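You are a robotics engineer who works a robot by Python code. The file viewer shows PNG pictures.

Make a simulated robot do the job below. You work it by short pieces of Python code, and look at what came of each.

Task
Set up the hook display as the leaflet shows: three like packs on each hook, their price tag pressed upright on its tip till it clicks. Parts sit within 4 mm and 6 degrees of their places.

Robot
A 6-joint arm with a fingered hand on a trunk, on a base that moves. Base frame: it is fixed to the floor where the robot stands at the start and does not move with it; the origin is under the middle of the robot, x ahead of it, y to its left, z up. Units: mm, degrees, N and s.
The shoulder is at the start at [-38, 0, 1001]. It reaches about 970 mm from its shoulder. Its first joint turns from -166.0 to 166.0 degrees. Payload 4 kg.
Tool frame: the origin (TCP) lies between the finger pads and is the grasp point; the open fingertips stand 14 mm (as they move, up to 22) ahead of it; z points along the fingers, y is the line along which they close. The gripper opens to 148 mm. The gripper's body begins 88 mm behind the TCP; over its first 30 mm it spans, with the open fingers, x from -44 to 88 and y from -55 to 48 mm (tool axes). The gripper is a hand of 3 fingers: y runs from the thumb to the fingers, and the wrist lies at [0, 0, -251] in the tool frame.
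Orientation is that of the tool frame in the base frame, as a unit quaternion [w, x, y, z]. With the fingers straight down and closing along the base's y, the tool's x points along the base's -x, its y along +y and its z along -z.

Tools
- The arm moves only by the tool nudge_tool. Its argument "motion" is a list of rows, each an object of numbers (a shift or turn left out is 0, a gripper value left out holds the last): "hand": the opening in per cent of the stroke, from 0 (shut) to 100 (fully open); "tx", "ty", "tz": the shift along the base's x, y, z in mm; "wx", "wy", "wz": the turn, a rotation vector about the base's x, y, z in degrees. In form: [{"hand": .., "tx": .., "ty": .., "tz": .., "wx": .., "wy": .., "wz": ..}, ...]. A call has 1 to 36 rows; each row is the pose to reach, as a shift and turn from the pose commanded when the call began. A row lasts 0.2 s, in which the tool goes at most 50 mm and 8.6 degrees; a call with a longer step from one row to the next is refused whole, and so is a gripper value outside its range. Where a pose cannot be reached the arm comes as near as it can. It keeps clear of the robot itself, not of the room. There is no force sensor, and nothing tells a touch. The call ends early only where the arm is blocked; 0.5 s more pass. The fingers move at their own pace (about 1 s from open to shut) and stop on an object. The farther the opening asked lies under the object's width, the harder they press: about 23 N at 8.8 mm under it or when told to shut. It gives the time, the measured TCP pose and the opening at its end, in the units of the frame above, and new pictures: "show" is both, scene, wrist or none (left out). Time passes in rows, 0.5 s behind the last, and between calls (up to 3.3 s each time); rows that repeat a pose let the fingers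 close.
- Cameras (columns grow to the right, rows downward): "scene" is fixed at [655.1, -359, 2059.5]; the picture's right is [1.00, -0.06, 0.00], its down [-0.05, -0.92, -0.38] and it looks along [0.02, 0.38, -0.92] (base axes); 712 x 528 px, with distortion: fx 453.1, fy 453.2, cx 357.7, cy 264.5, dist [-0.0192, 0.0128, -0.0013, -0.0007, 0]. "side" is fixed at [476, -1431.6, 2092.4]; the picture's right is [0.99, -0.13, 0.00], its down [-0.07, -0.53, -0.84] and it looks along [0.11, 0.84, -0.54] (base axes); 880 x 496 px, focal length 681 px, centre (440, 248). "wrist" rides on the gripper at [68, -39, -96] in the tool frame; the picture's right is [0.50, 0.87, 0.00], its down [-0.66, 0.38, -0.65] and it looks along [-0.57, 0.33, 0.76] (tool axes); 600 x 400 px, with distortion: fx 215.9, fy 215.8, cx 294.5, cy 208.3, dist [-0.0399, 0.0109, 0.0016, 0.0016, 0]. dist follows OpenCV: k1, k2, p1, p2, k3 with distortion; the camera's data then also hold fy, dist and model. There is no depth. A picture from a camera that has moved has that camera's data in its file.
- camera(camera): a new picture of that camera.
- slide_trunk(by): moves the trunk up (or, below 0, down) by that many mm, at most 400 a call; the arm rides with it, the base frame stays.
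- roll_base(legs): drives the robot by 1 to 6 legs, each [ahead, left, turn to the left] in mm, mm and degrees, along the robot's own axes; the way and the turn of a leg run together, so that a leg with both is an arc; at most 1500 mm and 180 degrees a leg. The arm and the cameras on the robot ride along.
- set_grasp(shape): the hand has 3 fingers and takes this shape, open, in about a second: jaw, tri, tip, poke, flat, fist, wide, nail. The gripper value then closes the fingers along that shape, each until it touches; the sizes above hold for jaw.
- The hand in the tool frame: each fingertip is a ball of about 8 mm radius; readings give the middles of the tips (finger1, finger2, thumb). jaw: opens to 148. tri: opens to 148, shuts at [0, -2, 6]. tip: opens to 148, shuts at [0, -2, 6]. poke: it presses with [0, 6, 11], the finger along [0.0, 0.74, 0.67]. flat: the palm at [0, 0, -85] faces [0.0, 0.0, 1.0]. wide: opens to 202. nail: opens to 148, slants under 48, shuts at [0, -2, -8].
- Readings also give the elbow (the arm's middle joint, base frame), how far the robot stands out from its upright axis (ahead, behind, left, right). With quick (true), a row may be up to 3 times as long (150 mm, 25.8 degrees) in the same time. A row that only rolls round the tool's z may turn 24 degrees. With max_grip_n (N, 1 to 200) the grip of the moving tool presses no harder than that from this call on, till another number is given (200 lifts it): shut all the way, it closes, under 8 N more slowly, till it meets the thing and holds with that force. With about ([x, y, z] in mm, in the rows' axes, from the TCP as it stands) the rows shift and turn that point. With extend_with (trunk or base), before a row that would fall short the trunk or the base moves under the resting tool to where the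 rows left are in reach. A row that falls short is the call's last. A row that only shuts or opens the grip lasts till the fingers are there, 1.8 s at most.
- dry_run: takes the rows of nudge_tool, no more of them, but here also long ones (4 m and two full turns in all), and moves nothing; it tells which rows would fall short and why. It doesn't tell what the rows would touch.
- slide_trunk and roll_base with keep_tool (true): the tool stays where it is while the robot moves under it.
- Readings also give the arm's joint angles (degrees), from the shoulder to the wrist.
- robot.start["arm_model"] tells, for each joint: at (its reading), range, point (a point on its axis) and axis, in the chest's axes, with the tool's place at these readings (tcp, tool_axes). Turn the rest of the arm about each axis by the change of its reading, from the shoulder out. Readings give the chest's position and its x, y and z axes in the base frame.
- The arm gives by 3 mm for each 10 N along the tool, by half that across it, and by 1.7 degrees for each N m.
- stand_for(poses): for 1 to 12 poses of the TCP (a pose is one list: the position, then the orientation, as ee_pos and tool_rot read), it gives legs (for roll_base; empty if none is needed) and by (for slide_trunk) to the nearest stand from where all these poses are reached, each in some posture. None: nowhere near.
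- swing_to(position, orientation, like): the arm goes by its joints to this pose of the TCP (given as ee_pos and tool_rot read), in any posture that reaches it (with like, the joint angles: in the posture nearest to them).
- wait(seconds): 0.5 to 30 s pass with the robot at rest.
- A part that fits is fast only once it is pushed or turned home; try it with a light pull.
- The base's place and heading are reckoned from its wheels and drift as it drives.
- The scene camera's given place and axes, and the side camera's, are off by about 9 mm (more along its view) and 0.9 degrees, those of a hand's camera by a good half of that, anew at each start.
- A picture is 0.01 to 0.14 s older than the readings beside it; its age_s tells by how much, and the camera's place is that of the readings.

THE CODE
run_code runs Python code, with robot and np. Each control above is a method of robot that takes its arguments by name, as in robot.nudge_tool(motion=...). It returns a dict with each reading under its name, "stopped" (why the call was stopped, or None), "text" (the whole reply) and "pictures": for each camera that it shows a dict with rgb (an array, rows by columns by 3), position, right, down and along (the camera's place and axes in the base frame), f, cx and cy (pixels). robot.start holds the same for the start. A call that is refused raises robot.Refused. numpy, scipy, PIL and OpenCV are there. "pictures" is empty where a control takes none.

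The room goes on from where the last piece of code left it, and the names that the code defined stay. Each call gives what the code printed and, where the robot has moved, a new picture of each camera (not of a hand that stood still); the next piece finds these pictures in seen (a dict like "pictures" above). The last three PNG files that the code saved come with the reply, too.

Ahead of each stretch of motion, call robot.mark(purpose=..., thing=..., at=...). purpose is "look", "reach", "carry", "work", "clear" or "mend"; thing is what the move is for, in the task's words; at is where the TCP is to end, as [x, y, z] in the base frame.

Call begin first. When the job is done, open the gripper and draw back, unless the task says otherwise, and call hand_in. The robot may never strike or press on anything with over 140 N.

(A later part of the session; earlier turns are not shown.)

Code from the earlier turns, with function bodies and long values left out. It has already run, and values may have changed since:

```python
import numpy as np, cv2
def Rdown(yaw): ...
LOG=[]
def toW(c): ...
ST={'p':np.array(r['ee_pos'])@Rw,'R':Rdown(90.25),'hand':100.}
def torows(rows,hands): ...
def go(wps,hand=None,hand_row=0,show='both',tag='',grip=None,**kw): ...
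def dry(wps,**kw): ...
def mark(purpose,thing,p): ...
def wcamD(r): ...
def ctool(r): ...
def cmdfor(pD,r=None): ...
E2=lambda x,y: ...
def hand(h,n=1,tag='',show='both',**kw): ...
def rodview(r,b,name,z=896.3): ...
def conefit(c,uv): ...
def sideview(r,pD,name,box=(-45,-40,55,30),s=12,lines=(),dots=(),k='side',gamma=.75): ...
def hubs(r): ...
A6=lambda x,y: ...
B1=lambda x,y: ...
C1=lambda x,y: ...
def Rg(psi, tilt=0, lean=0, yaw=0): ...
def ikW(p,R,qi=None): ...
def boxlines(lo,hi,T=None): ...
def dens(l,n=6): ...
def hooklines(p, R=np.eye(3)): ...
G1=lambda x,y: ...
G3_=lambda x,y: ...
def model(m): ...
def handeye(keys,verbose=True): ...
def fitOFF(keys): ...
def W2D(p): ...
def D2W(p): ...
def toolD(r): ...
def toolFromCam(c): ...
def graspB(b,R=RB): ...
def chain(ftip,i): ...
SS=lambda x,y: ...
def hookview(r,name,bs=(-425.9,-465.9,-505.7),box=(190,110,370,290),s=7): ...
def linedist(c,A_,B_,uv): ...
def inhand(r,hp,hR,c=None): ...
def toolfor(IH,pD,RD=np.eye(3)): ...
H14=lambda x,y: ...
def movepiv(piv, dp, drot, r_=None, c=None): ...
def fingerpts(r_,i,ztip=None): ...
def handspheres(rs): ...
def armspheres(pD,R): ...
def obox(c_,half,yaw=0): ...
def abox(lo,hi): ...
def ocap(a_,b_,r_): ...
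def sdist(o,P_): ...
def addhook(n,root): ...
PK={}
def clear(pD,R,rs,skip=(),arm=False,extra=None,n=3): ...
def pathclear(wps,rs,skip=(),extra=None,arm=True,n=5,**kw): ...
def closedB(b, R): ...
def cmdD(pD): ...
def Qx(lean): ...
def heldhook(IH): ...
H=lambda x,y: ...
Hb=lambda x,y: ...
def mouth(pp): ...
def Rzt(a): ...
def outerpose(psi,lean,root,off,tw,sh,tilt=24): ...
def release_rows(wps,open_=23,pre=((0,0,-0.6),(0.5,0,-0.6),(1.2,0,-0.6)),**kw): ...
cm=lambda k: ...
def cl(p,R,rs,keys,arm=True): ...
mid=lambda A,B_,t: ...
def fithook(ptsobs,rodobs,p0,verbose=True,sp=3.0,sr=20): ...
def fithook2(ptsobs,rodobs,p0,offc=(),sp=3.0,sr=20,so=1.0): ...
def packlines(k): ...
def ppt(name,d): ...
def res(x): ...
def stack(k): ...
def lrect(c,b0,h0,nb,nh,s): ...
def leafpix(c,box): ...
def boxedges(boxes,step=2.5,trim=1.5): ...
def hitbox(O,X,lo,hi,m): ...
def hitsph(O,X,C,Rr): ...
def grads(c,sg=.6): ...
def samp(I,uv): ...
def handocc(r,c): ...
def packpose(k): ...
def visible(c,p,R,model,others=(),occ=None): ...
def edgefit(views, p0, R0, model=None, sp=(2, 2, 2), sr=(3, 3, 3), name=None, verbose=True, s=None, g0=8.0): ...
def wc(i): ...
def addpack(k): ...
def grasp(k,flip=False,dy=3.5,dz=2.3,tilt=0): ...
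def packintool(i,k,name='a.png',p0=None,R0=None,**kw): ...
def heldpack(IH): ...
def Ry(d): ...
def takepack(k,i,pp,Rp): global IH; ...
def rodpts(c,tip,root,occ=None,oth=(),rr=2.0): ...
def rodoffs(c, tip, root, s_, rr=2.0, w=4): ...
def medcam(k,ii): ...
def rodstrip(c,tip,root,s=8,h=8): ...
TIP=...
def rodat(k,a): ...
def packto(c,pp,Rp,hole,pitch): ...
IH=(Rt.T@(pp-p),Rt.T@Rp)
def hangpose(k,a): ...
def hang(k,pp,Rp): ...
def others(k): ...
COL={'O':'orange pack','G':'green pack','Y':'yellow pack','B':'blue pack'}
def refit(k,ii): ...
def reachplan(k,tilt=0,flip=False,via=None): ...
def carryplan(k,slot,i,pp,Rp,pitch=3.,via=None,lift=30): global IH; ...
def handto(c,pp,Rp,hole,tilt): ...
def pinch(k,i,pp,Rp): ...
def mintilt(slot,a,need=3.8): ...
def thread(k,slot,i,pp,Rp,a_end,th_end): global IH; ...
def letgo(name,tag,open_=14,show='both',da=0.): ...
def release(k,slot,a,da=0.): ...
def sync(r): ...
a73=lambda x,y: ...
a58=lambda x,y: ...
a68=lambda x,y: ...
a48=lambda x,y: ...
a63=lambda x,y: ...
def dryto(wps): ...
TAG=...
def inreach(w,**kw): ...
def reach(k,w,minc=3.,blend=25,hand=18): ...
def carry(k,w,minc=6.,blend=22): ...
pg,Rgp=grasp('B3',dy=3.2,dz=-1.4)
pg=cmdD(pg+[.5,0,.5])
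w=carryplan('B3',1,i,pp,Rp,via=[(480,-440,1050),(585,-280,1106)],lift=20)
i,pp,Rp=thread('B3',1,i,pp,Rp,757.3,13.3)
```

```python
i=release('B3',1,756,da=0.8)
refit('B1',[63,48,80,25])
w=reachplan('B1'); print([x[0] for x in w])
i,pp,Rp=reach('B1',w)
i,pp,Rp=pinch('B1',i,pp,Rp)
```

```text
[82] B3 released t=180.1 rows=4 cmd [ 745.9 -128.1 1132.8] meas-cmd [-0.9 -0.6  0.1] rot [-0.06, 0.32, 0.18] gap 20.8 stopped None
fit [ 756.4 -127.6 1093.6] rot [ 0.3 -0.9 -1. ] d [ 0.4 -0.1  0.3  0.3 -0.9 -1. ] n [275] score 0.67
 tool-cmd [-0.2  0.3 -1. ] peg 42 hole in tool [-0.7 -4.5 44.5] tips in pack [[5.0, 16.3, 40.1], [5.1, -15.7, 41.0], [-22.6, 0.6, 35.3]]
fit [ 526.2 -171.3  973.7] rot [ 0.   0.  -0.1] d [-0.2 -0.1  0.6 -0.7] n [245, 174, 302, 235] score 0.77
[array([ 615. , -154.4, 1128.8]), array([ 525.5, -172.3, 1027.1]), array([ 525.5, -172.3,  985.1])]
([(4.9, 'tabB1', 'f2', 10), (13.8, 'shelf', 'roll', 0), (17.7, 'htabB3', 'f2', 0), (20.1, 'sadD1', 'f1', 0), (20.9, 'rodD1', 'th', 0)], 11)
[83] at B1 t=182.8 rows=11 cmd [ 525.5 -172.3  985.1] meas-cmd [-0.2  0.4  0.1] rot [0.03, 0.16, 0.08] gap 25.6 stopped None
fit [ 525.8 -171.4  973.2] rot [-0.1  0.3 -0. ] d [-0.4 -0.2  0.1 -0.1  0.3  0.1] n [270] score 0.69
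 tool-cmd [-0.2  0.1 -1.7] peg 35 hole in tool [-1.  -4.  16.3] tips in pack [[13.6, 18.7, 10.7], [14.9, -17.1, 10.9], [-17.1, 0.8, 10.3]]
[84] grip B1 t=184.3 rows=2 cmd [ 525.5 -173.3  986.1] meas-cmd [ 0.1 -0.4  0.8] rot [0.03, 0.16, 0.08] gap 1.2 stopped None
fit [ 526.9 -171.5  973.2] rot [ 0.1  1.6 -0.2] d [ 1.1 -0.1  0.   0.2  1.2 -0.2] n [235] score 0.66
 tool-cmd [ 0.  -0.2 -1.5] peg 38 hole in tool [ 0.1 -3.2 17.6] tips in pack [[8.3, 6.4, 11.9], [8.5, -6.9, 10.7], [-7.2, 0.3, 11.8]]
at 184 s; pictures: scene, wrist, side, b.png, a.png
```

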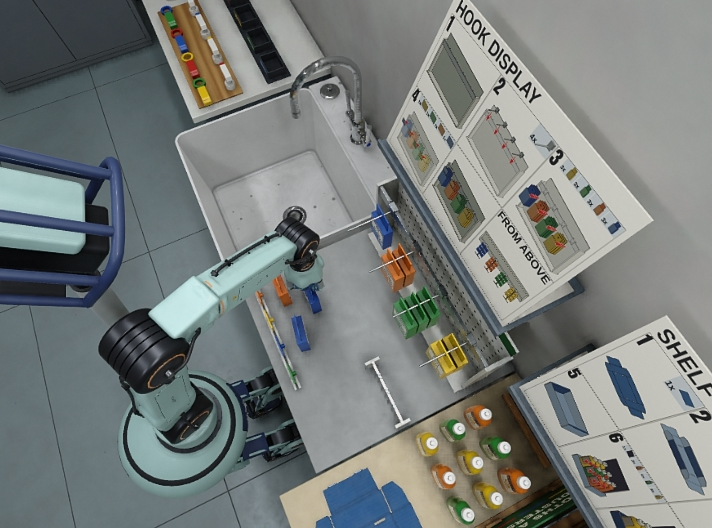

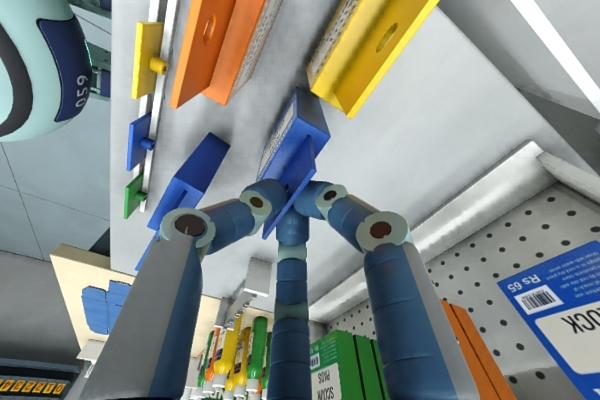

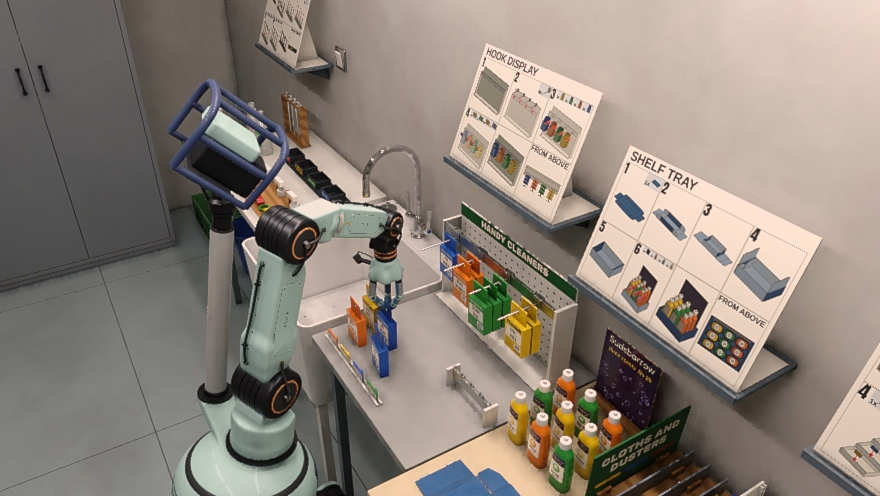

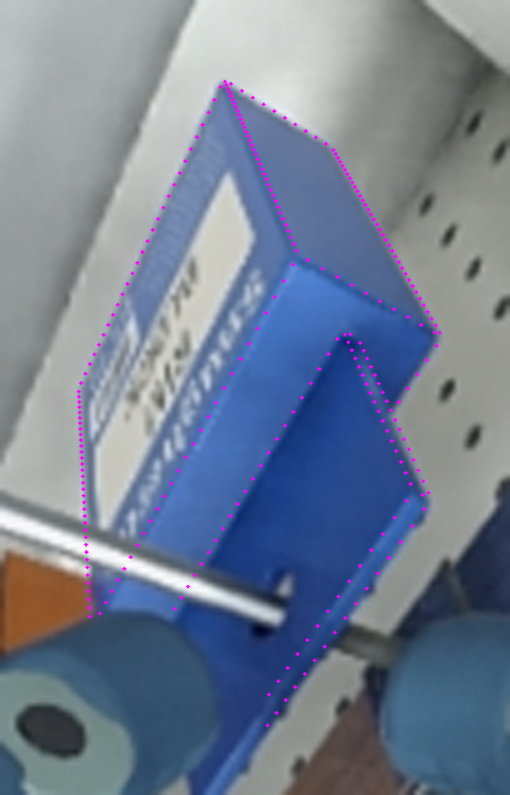

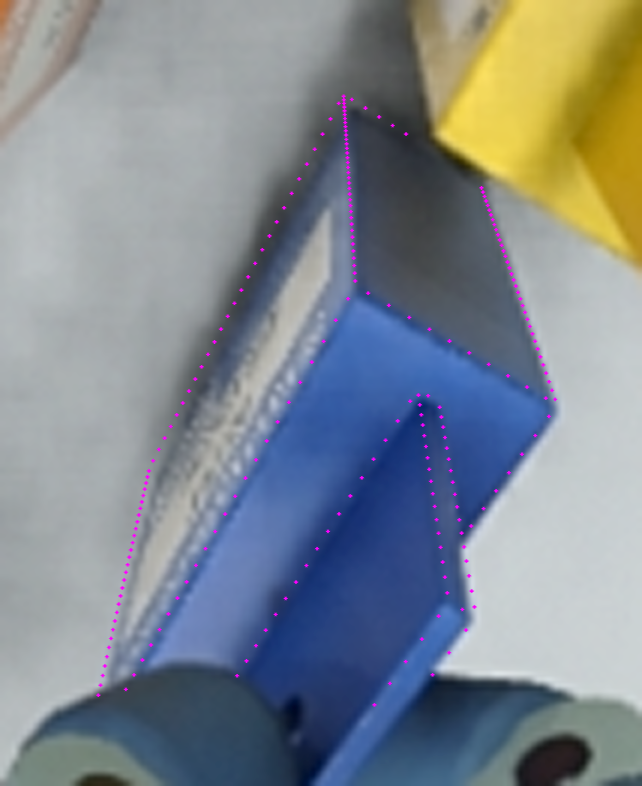

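```python
w=carryplan('B1',1,i,pp,Rp); print([x[0] for x in w])
i,pp,Rp=carry('B1',w); print('hole-tip',pp-TIP[1])
i,pp,Rp=thread('B1',1,i,pp,Rp,726.7,6.)
```

```text
[array([ 525.5, -173.3, 1016.1]), array([ 622.7, -141.7, 1109.2]), array([ 646.7, -128.1, 1109.2])]
([(9.3, 'rodD1', 'f2', 7), (10.2, 'bodyY1', 'held', 2), (18.6, 'tabY1', 'held', 2), (40.1, 'bodyB2', 'held', 0), (41.6, 'bodyO1', 'held', 0)], 8)
[85] B1 before tip t=186.4 rows=8 cmd [ 646.7 -128.1 1109.2] meas-cmd [0.2 0.2 0.2] rot [-0.03, 0.52, 0.43] gap 0.1 stopped None
fit [ 650.5 -127.  1097.2] rot [-1.5 -4.2 -1.3] d [ 0.6 -0.6  0.4 -1.4 -1.9 -1.6] n [238] score 0.65
 tool-cmd [ 0.1  0.3 -0.9] peg 17 hole in tool [-0.5 -1.7 17.2] tips in pack [[6.5, 5.7, 12.7], [8.1, -5.5, 11.2], [-6.8, -0.2, 11.0]]
hole-tip [-12.5   0.5   1.5]
([(8.7, 'shelf', 'wrist', 7), (13.2, 'htabB3', 'f2', 7), (15.4, 'leaflet', 'wrist', 7), (32.7, 'sadD1', 'f2', 7)], 8)
[86] B1 on hook t=188.4 rows=8 cmd [ 722.  -128.8 1109.8] meas-cmd [ 0.7 -0.7  1. ] rot [-0.03, 0.43, 0.07] gap 0.1 stopped None
fit [ 726.7 -128.4 1098.1] rot [ 0.3 -6.8 -0.6] d [-0.1 -0.2  0.1  0.2  1.3 -0.3] n [201] score 0.68
 tool-cmd [-0.2 -0.4 -0.8] peg 27 hole in tool [-0.7 -1.8 17. ] tips in pack [[6.2, 6.0, 12.7], [8.0, -5.2, 11.2], [-7.0, 0.0, 10.7]]
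hole-rod [ 0.  -0.9  1.4]
at 188 s; pictures: scene, wrist, side, a.png
```

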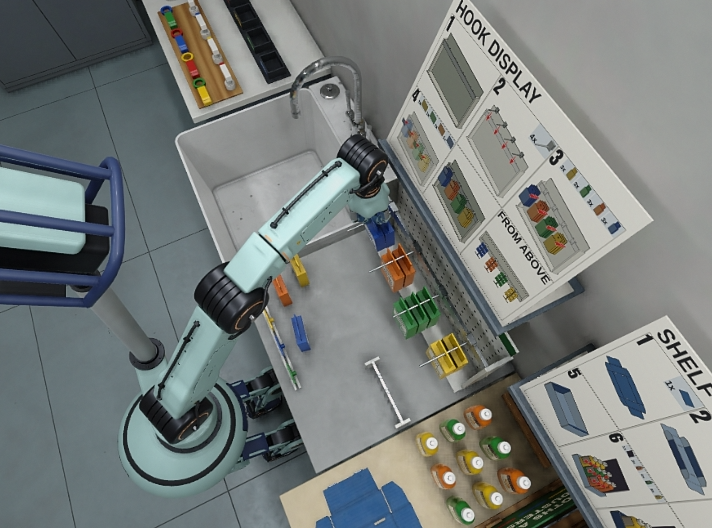

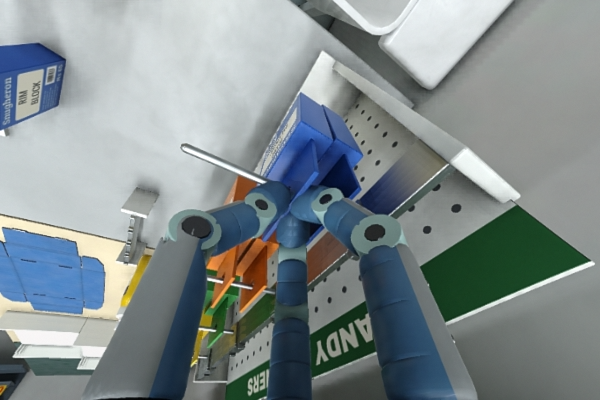

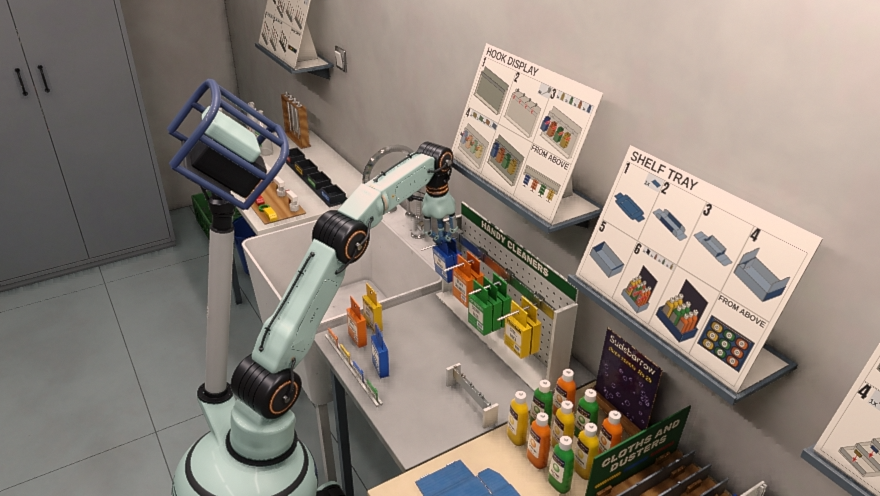

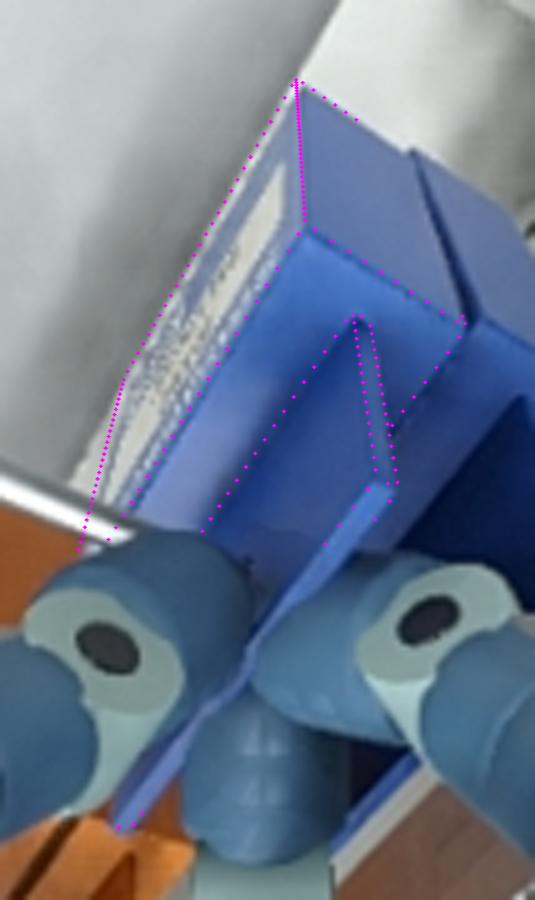

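```python
i=release('B1',1,726)
refit('Y1',[63,62,84,25])
w=reachplan('Y1'); print([x[0] for x in w])
i,pp,Rp=reach('Y1',w)
i,pp,Rp=pinch('Y1',i,pp,Rp)
```

```text
[87] B1 released t=190.5 rows=4 cmd [ 719.2 -129.5 1133.7] meas-cmd [-1.   0.2  0.9] rot [0.03, 0.33, 0.07] gap 22.6 stopped None
fit [ 726.6 -127.6 1092.9] rot [ 0.3 -1.   1.4] d [ 0.6 -0.1  0.1  0.3 -1.   1.4] n [273] score 0.66
 tool-cmd [-0.8  0.1 -0.6] peg 42 hole in tool [-0.6 -1.7 46.3] tips in pack [[7.6, 15.9, 41.7], [6.8, -16.9, 40.4], [-21.3, -0.3, 39.4]]
fit [525.8 -84.1 973.5] rot [0.  0.  0.4] d [ 0.1 -0.8  0.4  0.8] n [275, 271, 150, 134] score 0.74
[array([ 615. , -105.7, 1129.7]), array([ 524.9,  -85.1, 1027.1]), array([524.9, -85.1, 985.1])]
([(5.0, 'tabY1', 'f2', 10), (16.7, 'shelf', 'roll', 0), (17.4, 'htabB1', 'f2', 0), (24.1, 'leaflet', 'roll', 0), (24.5, 'rodD1', 'th', 0)], 11)
[88] at Y1 t=193.1 rows=11 cmd [524.9 -85.1 985.1] meas-cmd [-1.3 -0.2 -0.3] rot [-0.09, 0.35, 0.22] gap 27.4 stopped None
fit [525.8 -83.9 973.1] rot [-0.1  0.2  0.1] d [-0.   0.2  0.  -0.1  0.2 -0.3] n [272] score 0.70
 tool-cmd [-0.4 -0.3 -1.6] peg 32 hole in tool [-0.3 -3.4 16.5] tips in pack [[14.3, 18.3, 10.7], [14.3, -17.5, 10.8], [-17.1, 0.2, 11.3]]
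[89] grip Y1 t=194.7 rows=2 cmd [524.9 -85.1 985.9] meas-cmd [ 0.1 -0.7  0.6] rot [-0.09, 0.35, 0.22] gap 0.1 stopped None
fit [527.  -83.6 973.2] rot [-0.1 -0.3  0.5] d [ 1.2  0.3  0.1 -0.  -0.5  0.3] n [239] score 0.65
 tool-cmd [-0.4 -0.2 -1.4] peg 30 hole in tool [-0.1 -2.2 17.5] tips in pack [[6.9, 5.7, 11.3], [7.3, -5.9, 11.8], [-7.3, 1.5, 11.2]]
at 195 s; pictures: scene, wrist, side, b.png, a.png
```

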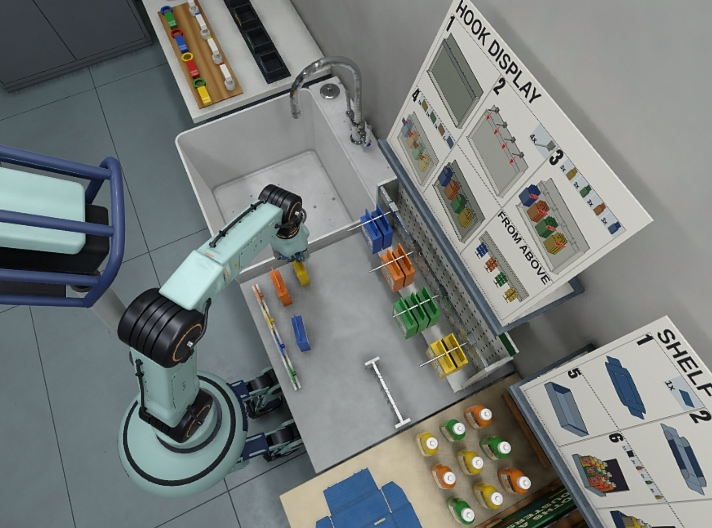

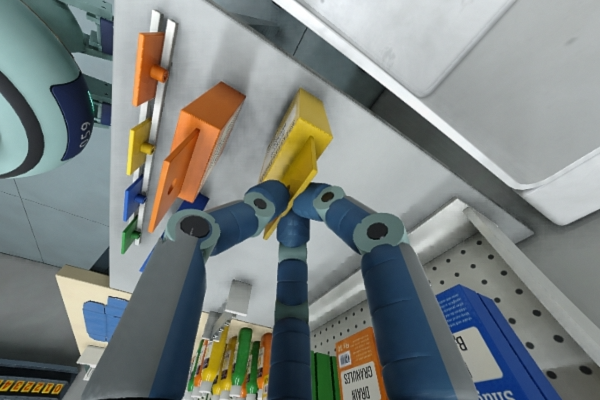

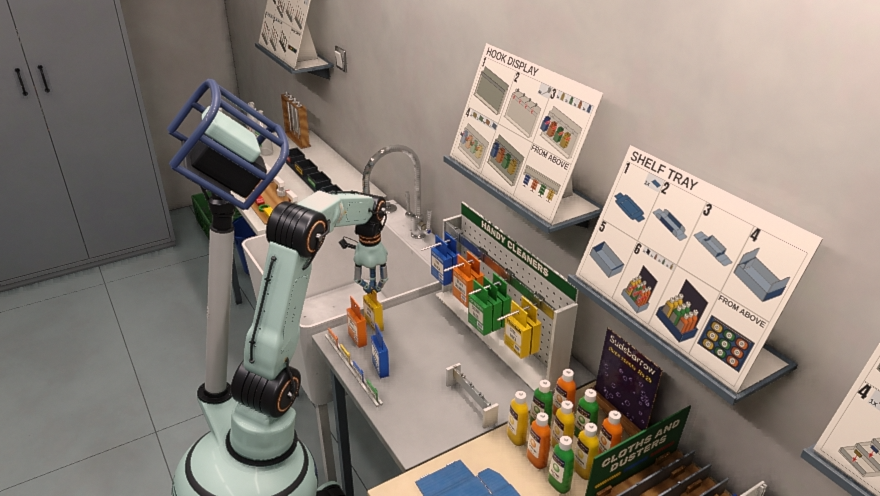

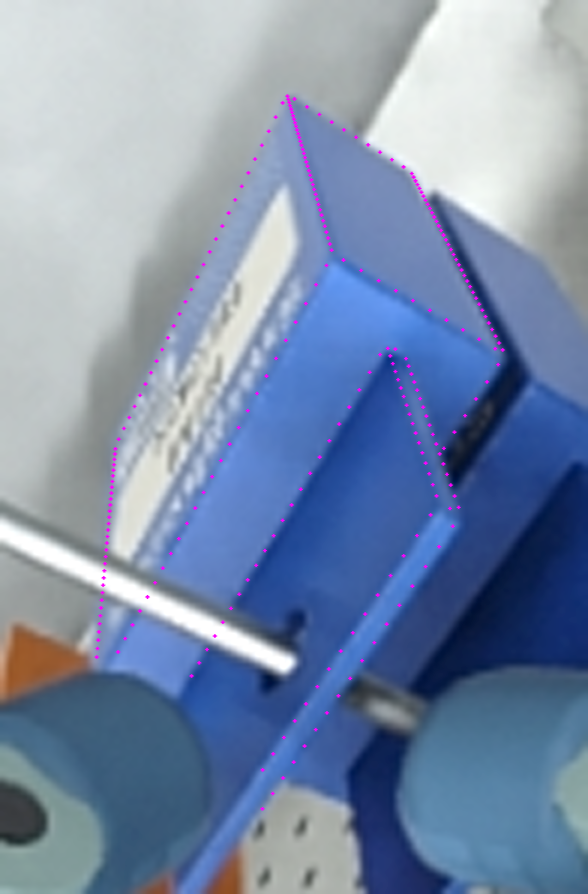

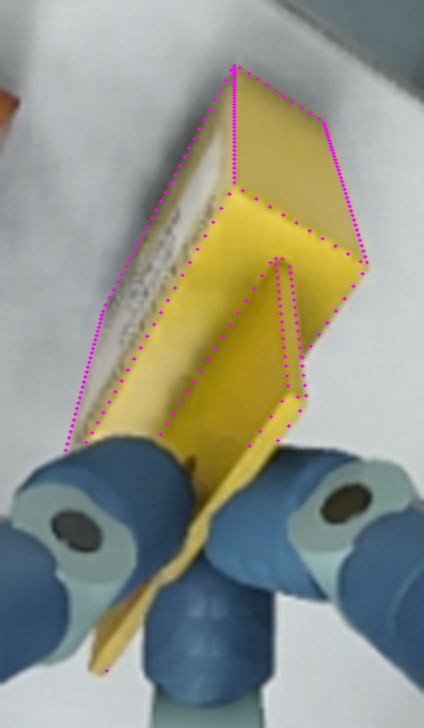

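```python
w=carryplan('Y1',4,i,pp,Rp,pitch=0.5,via=[(580,-290,1098)]); print([x[0] for x in w])
i,pp,Rp=carry('Y1',w); print('hole-tip',pp-TIP[4])
i,pp,Rp=thread('Y1',4,i,pp,Rp,696.2,0.5)
```

```text
[array([ 524.9,  -85.1, 1015.9]), array([ 580., -290., 1098.]), array([ 624.7, -473.4, 1108.7]), array([ 648.7, -487.4, 1108.7])]
([(8.7, 'rodD4', 'f2', 14), (35.7, 'rodD3', 'f1', 10), (36.9, 'tabO1', 'th', 0), (40.1, 'bodyO1', 'held', 0), (48.9, 'hbodyY3', 'held', 14)], 15)
[90] Y1 before tip t=198.2 rows=15 cmd [ 648.7 -487.4 1108.7] meas-cmd [-0.7  0.5  0.2] rot [0.09, 0.56, 0.34] gap 0.2 stopped None
fit [ 648.8 -486.2 1096.9] rot [ 0.  -1.5  0.7] d [ 0.6  0.   0.1 -0.1 -1.6  0.2] n [239] score 0.64
 tool-cmd [-1.6 -0.1 -0.5] peg 23 hole in tool [-0.1 -1.7 17.3] tips in pack [[6.3, 6.9, 10.8], [6.3, -5.5, 11.2], [-7.6, 1.5, 11.2]]
hole-tip [-14.2   0.8   1.6]
([(11.0, 'htabY3', 'f1', 5), (13.0, 'shelf', 'wrist', 5), (19.8, 'leaflet', 'wrist', 5), (36.9, 'htabY2', 'f2', 5)], 6)
[91] Y1 on hook t=199.8 rows=6 cmd [ 695.1 -488.  1108.5] meas-cmd [ 0.8  1.2 -0.1] rot [0.06, 0.2, 0.35] gap 0.2 stopped None
fit [ 695.8 -486.6 1096.1] rot [ 0.  -2.5  0.5] d [ 0.1  0.1  0.4  0.  -0.2  0.6] n [229] score 0.65
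 tool-cmd [-1.5  0.2 -1.6] peg 23 hole in tool [-0.  -1.6 17. ] tips in pack [[6.3, 6.7, 10.4], [6.1, -5.7, 10.9], [-7.7, 1.5, 10.8]]
hole-rod [0.  0.3 0.2]
at 200 s; pictures: scene, wrist, side, a.png
```

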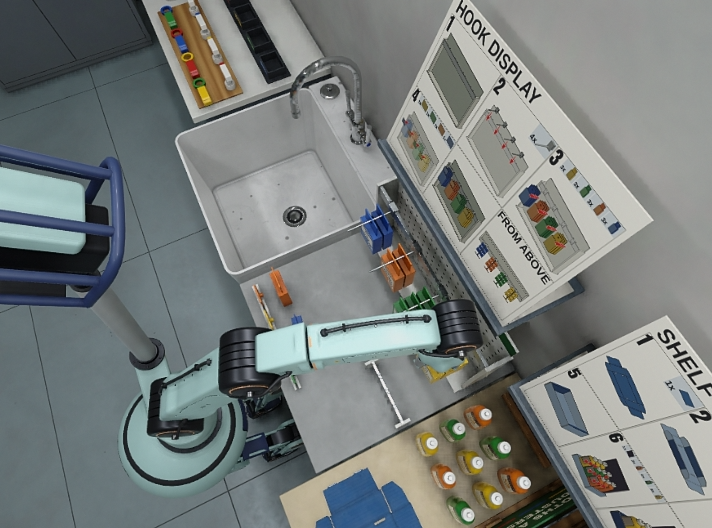

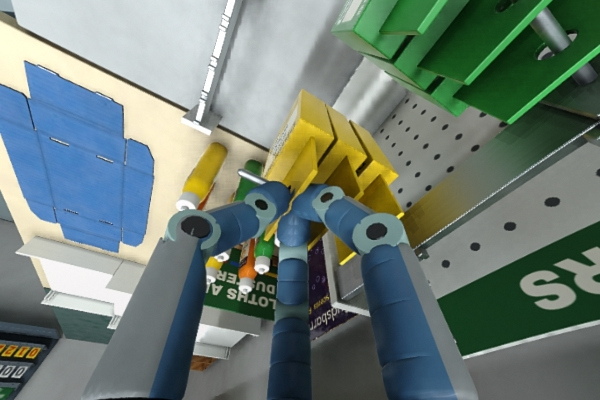

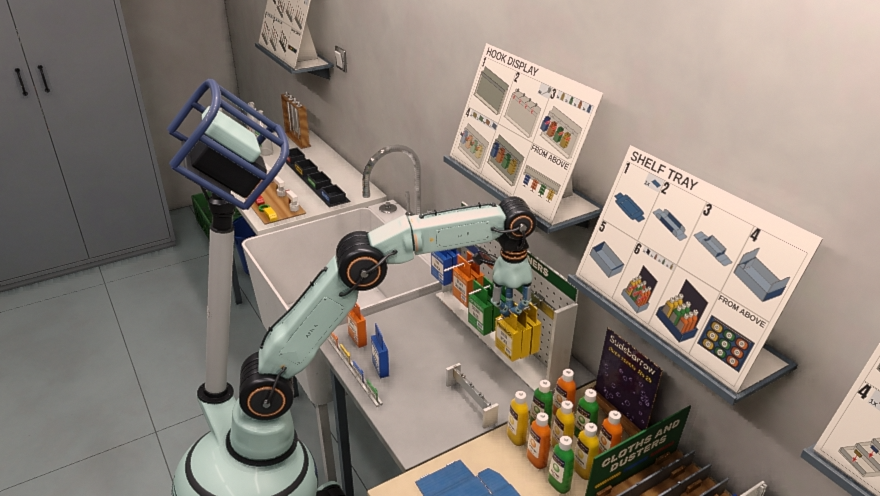

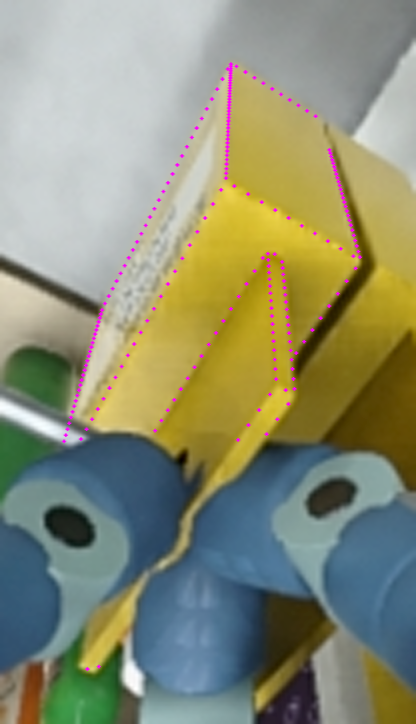

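```python
i=release('Y1',4,696)
GB=np.array([0.7,0.0,1.5])
refit('B2',[58,84,85,48])
w=reachplan('B2'); print([x[0] for x in w])
i,pp,Rp=reach('B2',w)
i,pp,Rp=pinch('B2',i,pp,Rp)
```

```text
[92] Y1 released t=201.8 rows=4 cmd [ 694.7 -488.  1132.5] meas-cmd [-0.6  0.3 -0.5] rot [-0.04, 0.14, 0.35] gap 20.7 stopped None
fit [ 697.  -486.4 1092.3] rot [-0.5 -0.9  0. ] d [ 1.   0.6  0.3 -0.5 -0.9  0. ] n [271] score 0.67
 tool-cmd [-1.5  0.7 -1. ] peg 21 hole in tool [-0.3 -0.4 45.3] tips in pack [[9.2, 14.2, 39.3], [10.6, -15.2, 39.0], [-17.7, 0.0, 39.1]]
fit [ 460.9 -256.8  973.6] rot [  0.    0.  -10.3] d [ 0.5 -0.5  0.5 -0.3] n [341, 117, 323, 320] score 0.71
[array([ 615. , -410.2, 1128.5]), array([ 460.5, -259.4, 1027.8]), array([ 460.5, -259.4,  985.8])]
([(4.9, 'tabB2', 'f1', 12), (16.1, 'htabY1', 'f2', 1), (22.5, 'htabY3', 'f1', 0), (22.6, 'shelf', 'roll', 0), (25.8, 'rodD4', 'f2', 1)], 13)
[93] at B2 t=204.9 rows=13 cmd [ 460.5 -259.4  985.8] meas-cmd [ 0.2  0.1 -0.5] rot [-0.01, 0.51, 0.38] gap 26.5 stopped None
fit [ 460.6 -256.6  973.2] rot [ -0.2   0.4 -10.3] d [-0.3  0.2  0.1 -0.2  0.4  0. ] n [273] score 0.69
 tool-cmd [-0.9  0.7 -1.6] peg 17 hole in tool [-0.5 -3.  17.2] tips in pack [[13.1, 18.0, 11.4], [14.0, -17.9, 11.1], [-17.4, 0.8, 11.3]]
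[94] grip B2 t=206.2 rows=1 cmd [ 460.5 -259.4  985.8] meas-cmd [ 0.3  0.  -0.3] rot [-0.01, 0.51, 0.38] gap 2.3 stopped None
fit [ 460.  -256.6  973.2] rot [ -0.3   0.1 -10.6] d [-0.7 -0.   0.  -0.1 -0.3 -0.4] n [240] score 0.66
 tool-cmd [-0.8  0.6 -1.5] peg 19 hole in tool [-0.5 -3.8 17.2] tips in pack [[7.4, 7.4, 10.1], [8.0, -6.4, 11.6], [-7.7, 0.6, 11.3]]
at 206 s; pictures: scene, wrist, side, b.png, a.png
```

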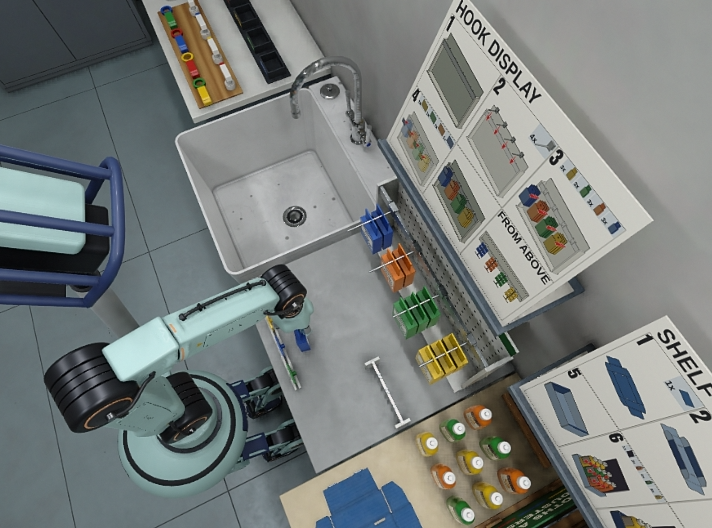

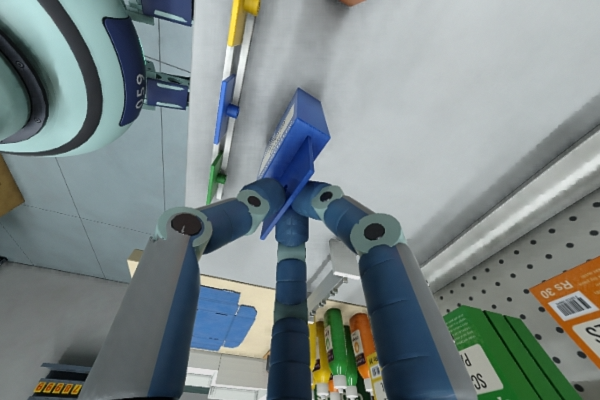

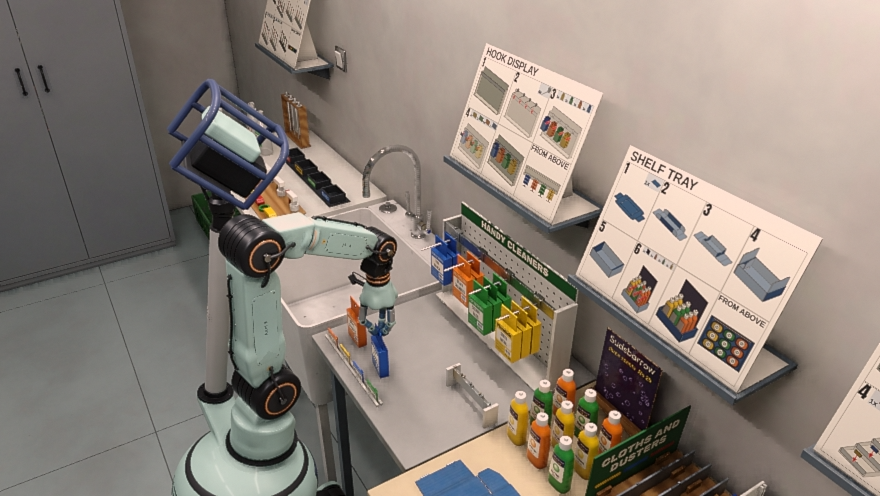

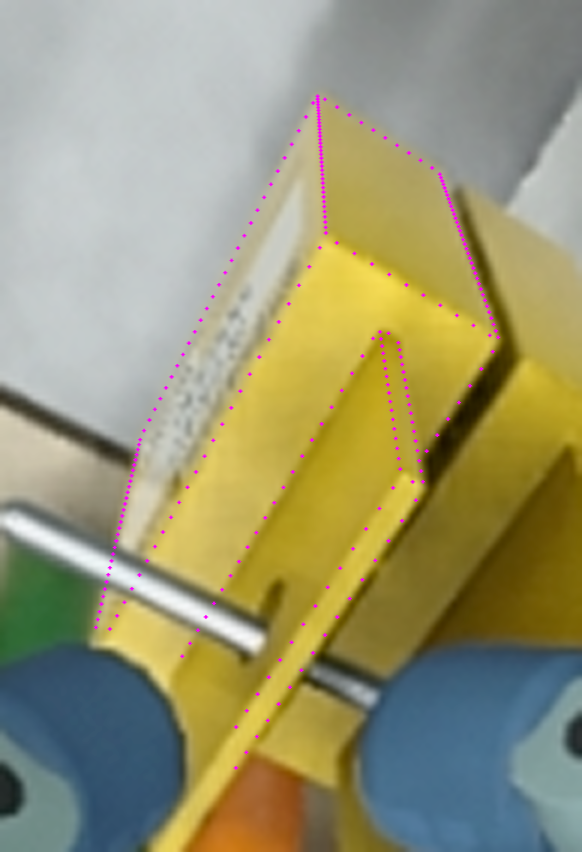

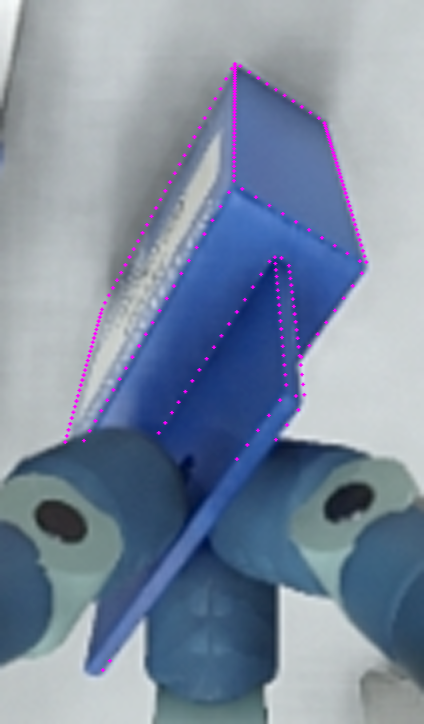

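```python
LB=np.array([0,-0.1,0.8])
w=carryplan('B2',1,i,pp,Rp,pitch=0.5); print([x[0] for x in w])
i,pp,Rp=carry('B2',w); print('hole-tip',pp-TIP[1])
i,pp,Rp=thread('B2',1,i,pp,Rp,696.,0.5)
```

```text
[array([ 460.5, -259.4, 1015.8]), array([ 623.4, -142.4, 1108.9]), array([ 647.4, -128.4, 1108.9])]
([(8.7, 'rodD1', 'f2', 9), (46.3, 'bodyO1', 'held', 3), (49.0, 'hbodyB1', 'held', 9), (51.3, 'htabB1', 'f1', 9), (52.3, 'shelf', 'wrist', 9)], 10)
[95] B2 before tip t=208.6 rows=10 cmd [ 647.4 -128.4 1108.9] meas-cmd [-1.1 -0.5 -0.8] rot [0.22, 0.37, -0.08] gap 2.7 stopped None
fit [ 649.  -126.5 1096.6] rot [ 1.4 -1.  -0.1] d [-0.3  0.3  0.2  1.2 -1.1 -0.1] n [241] score 0.65
 tool-cmd [-0.6  0.8 -1.4] peg 15 hole in tool [-0.2 -2.6 17. ] tips in pack [[7.0, 6.2, 11.4], [7.5, -4.3, 11.5], [-8.1, 0.4, 11.6]]
hole-tip [-14.    1.    0.9]
([(11.0, 'htabB1', 'f1', 5), (12.1, 'shelf', 'wrist', 5), (18.7, 'leaflet', 'wrist', 5), (35.8, 'htabB3', 'f2', 5)], 6)
[96] B2 on hook t=210.3 rows=6 cmd [ 694.2 -128.9 1109.4] meas-cmd [-1.   0.6 -0.5] rot [-0.05, 0.56, 0.01] gap 2.4 stopped None
fit [ 695.5 -128.2 1097.2] rot [ 0.  -1.3  0.6] d [0.  0.1 0.3 0.2 0.2 0.6] n [241] score 0.65
 tool-cmd [-0.9 -0.  -1.6] peg 29 hole in tool [-0.1 -2.6 16.6] tips in pack [[7.0, 6.0, 11.1], [7.4, -4.5, 11.3], [-8.1, 0.4, 11.3]]
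hole-rod [ 0.  -0.7  1. ]
at 210 s; pictures: scene, wrist, side, a.png
```

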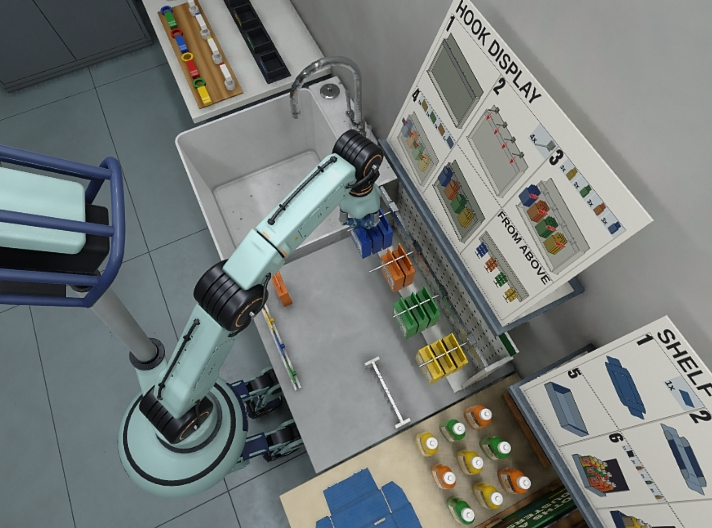

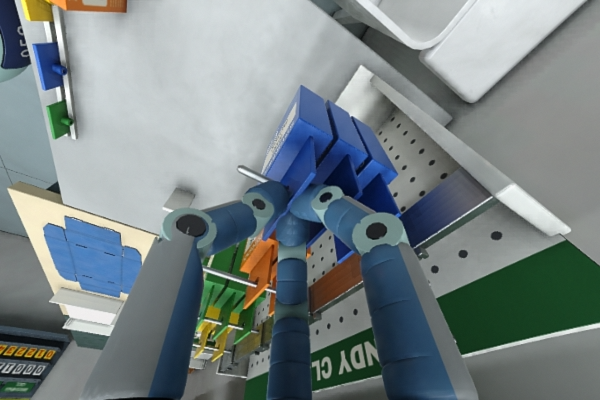

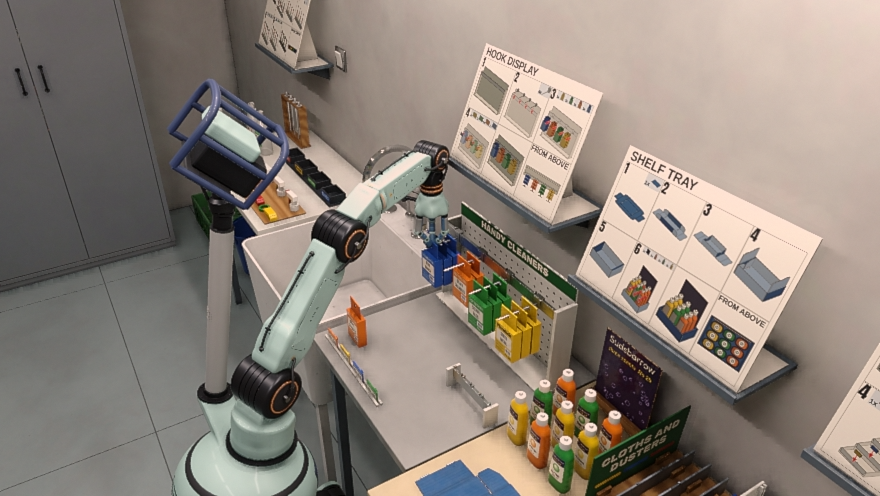

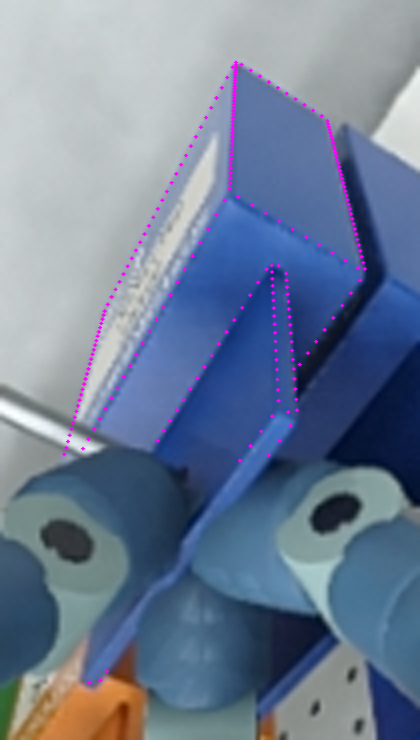

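```python
i=release('B2',1,696)
refit('O1',[89,88,84,63])
w=reachplan('O1'); print([x[0] for x in w])
i,pp,Rp=reach('O1',w)
i,pp,Rp=pinch('O1',i,pp,Rp)
```

```text
[97] B2 released t=212.1 rows=4 cmd [ 693.7 -128.3 1133.3] meas-cmd [-0.4 -0.2  0.3] rot [-0.05, 0.57, 0.07] gap 19.6 stopped None
fit [ 696.3 -127.3 1092.6] rot [ 0.1 -1.   0.1] d [ 0.3  0.2  0.2  0.1 -1.   0.1] n [277] score 0.67
 tool-cmd [-0.5  0.6 -0.8] peg 37 hole in tool [ 0.2 -2.1 46.1] tips in pack [[10.9, 17.0, 39.9], [11.2, -14.6, 40.3], [-15.4, 0.4, 40.5]]
fit [ 461.2 -116.2  973.9] rot [ 0.   0.  -1.1] d [ 0.4 -0.2  0.8  0. ] n [274, 248, 149, 162] score 0.70
[array([ 615. , -124.9, 1129.3]), array([ 460.4, -118.3, 1027.8]), array([ 460.4, -118.3,  985.8])]
([(4.9, 'tabO1', 'f2', 10), (16.4, 'htabB2', 'f1', 0), (23.3, 'htabB1', 'f1', 0), (23.4, 'shelf', 'roll', 0), (26.4, 'rodD1', 'th', 0)], 11)
[98] at O1 t=214.6 rows=11 cmd [ 460.4 -118.3  985.8] meas-cmd [ 0.5  0.7 -0.7] rot [-0.22, 0.13, -0.01] gap 24.7 stopped None
fit [ 461.8 -116.1  973.1] rot [-0.1 -0.1 -0.4] d [ 0.6  0.1 -0.  -0.1 -0.1  0.7] n [274] score 0.67
 tool-cmd [-0.1 -0.2 -1.2] peg 27 hole in tool [ 0.4 -3.2 17.6] tips in pack [[13.5, 17.9, 10.9], [13.5, -17.7, 11.7], [-18.5, 0.4, 11.9]]
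[99] grip O1 t=215.9 rows=1 cmd [ 460.4 -118.3  985.8] meas-cmd [ 0.5  0.5 -0.3] rot [-0.22, 0.13, -0.01] gap 1.3 stopped None
fit [ 462.9 -116.1  973.1] rot [-0.1  0.4 -0.5] d [ 1.1  0.   0.1  0.   0.5 -0.1] n [242] score 0.64
 tool-cmd [ 0.2 -0.3 -1.4] peg 26 hole in tool [ 0.4 -2.3 17.4] tips in pack [[7.4, 6.2, 11.2], [7.4, -7.2, 10.6], [-8.4, 0.1, 11.9]]
at 216 s; pictures: scene, wrist, side, b.png, a.png
```

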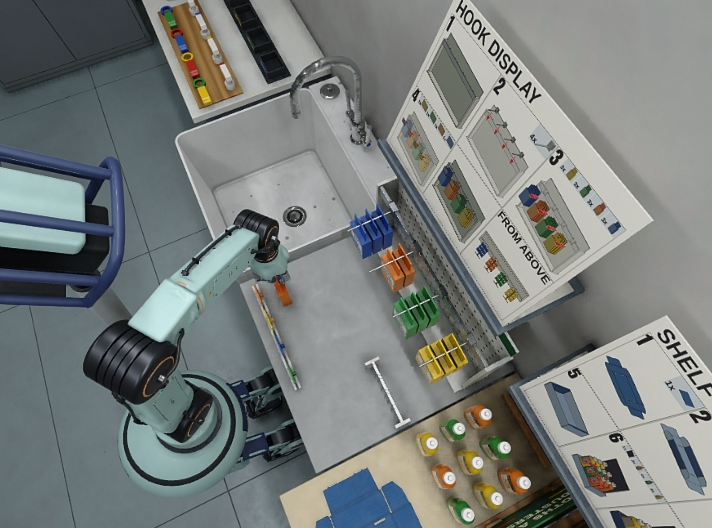

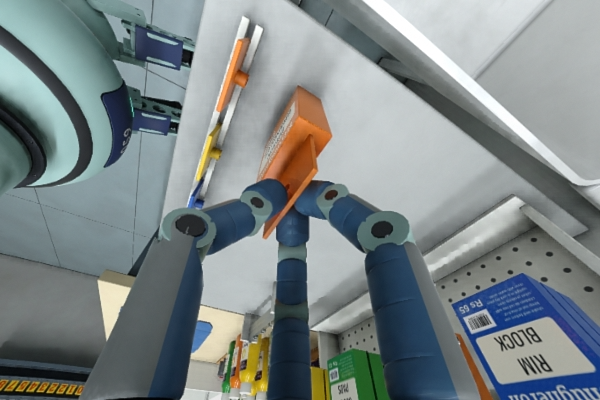

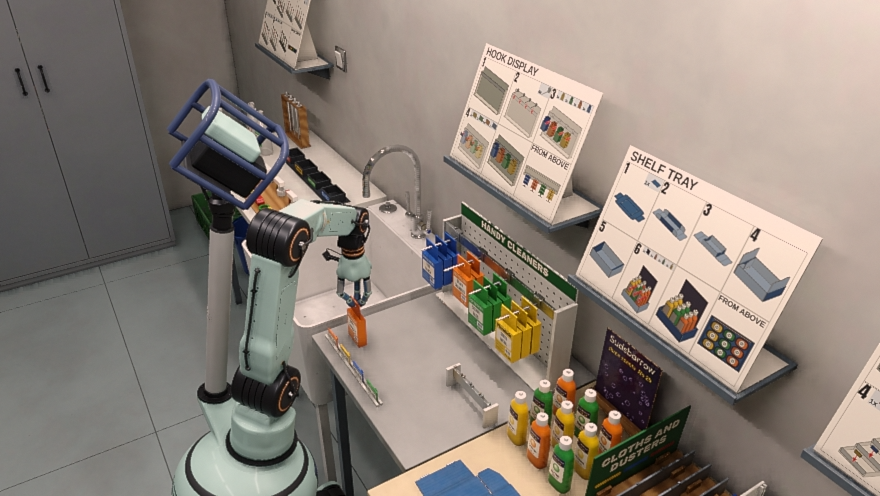

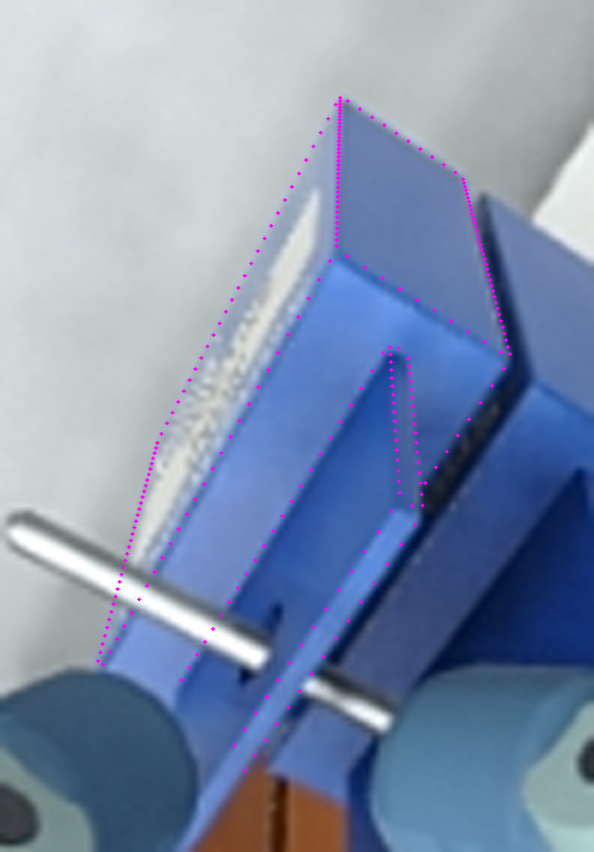

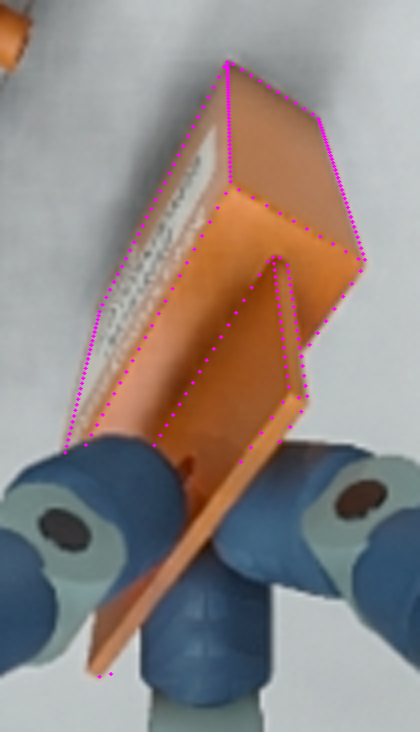

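```python
w=carryplan('O1',2,i,pp,Rp,pitch=0.5); print([x[0] for x in w])
i,pp,Rp=carry('O1',w); print('hole-tip',pp-TIP[2])
i,pp,Rp=thread('O1',2,i,pp,Rp,696.,0.5)
e=pp-rodat(2,pp[0]); assert abs(e[1])<2.5 and abs(e[2]-1)<2.5 and abs(pp[0]-696)<2
i=release('O1',2,696)
```

```text
[array([ 460.4, -118.3, 1015.8]), array([ 623.6, -233.1, 1108.8]), array([ 647.6, -247.1, 1108.8])]
([(8.9, 'rodD2', 'f1', 9), (49.1, 'hbodyO2', 'held', 9), (51.3, 'hbodyB2', 'held', 8), (51.3, 'htabO2', 'f1', 9), (52.7, 'hbodyG1', 'held', 9)], 10)
[100] O1 before tip t=218.4 rows=10 cmd [ 647.6 -247.1 1108.8] meas-cmd [ 0.7 -0.3  0.5] rot [0.12, 0.31, 0.34] gap 0.0 stopped None
fit [ 650.2 -246.  1097.7] rot [-1.  -2.5 -2. ] d [ 1.  -0.3  0.4 -1.1 -2.3 -2.4] n [237] score 0.59
 tool-cmd [-0.4 -0.4 -0.1] peg 22 hole in tool [ 0.1 -1.3 17. ] tips in pack [[7.0, 5.4, 12.2], [7.1, -5.5, 10.7], [-7.3, -0.2, 11.4]]
hole-tip [-12.5  -0.8   2.3]
([(10.8, 'htabO2', 'f2', 5), (16.3, 'shelf', 'wrist', 5), (23.3, 'leaflet', 'wrist', 5), (34.5, 'htabO3', 'f2', 5)], 6)
[101] O1 on hook t=220.1 rows=6 cmd [ 693.2 -246.3 1108. ] meas-cmd [-0.1 -0.8 -1.5] rot [-0.02, 0.55, 0.2] gap 0.0 stopped None
fit [ 696.1 -244.9 1096. ] rot [-0.2 -3.  -0.1] d [ 0.1 -0.2  0.4 -0.1 -0.4  0. ] n [207] score 0.67
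 tool-cmd [-0.4  0.1 -1.5] peg 26 hole in tool [-0.2 -1.1 16.6] tips in pack [[7.0, 5.6, 11.7], [7.1, -5.3, 10.3], [-7.4, 0.0, 11.1]]
hole-rod [0.  0.2 0. ]
[102] O1 released t=222.1 rows=4 cmd [ 692.8 -246.7 1132. ] meas-cmd [-1.1 -0.3  0.4] rot [0.04, 0.45, 0.2] gap 21.0 stopped None
fit [ 696.8 -245.  1092.3] rot [-0.6 -1.1  1.5] d [ 0.8  0.2  0.1 -0.6 -1.1  1.5] n [272] score 0.69
 tool-cmd [-0.8 -0.1 -0.4] peg 29 hole in tool [-0.2  0.1 45.4] tips in pack [[10.1, 15.4, 40.0], [9.9, -17.1, 38.6], [-17.7, -1.1, 39.0]]
at 222 s; pictures: scene, wrist, side, a.png, b.png
```

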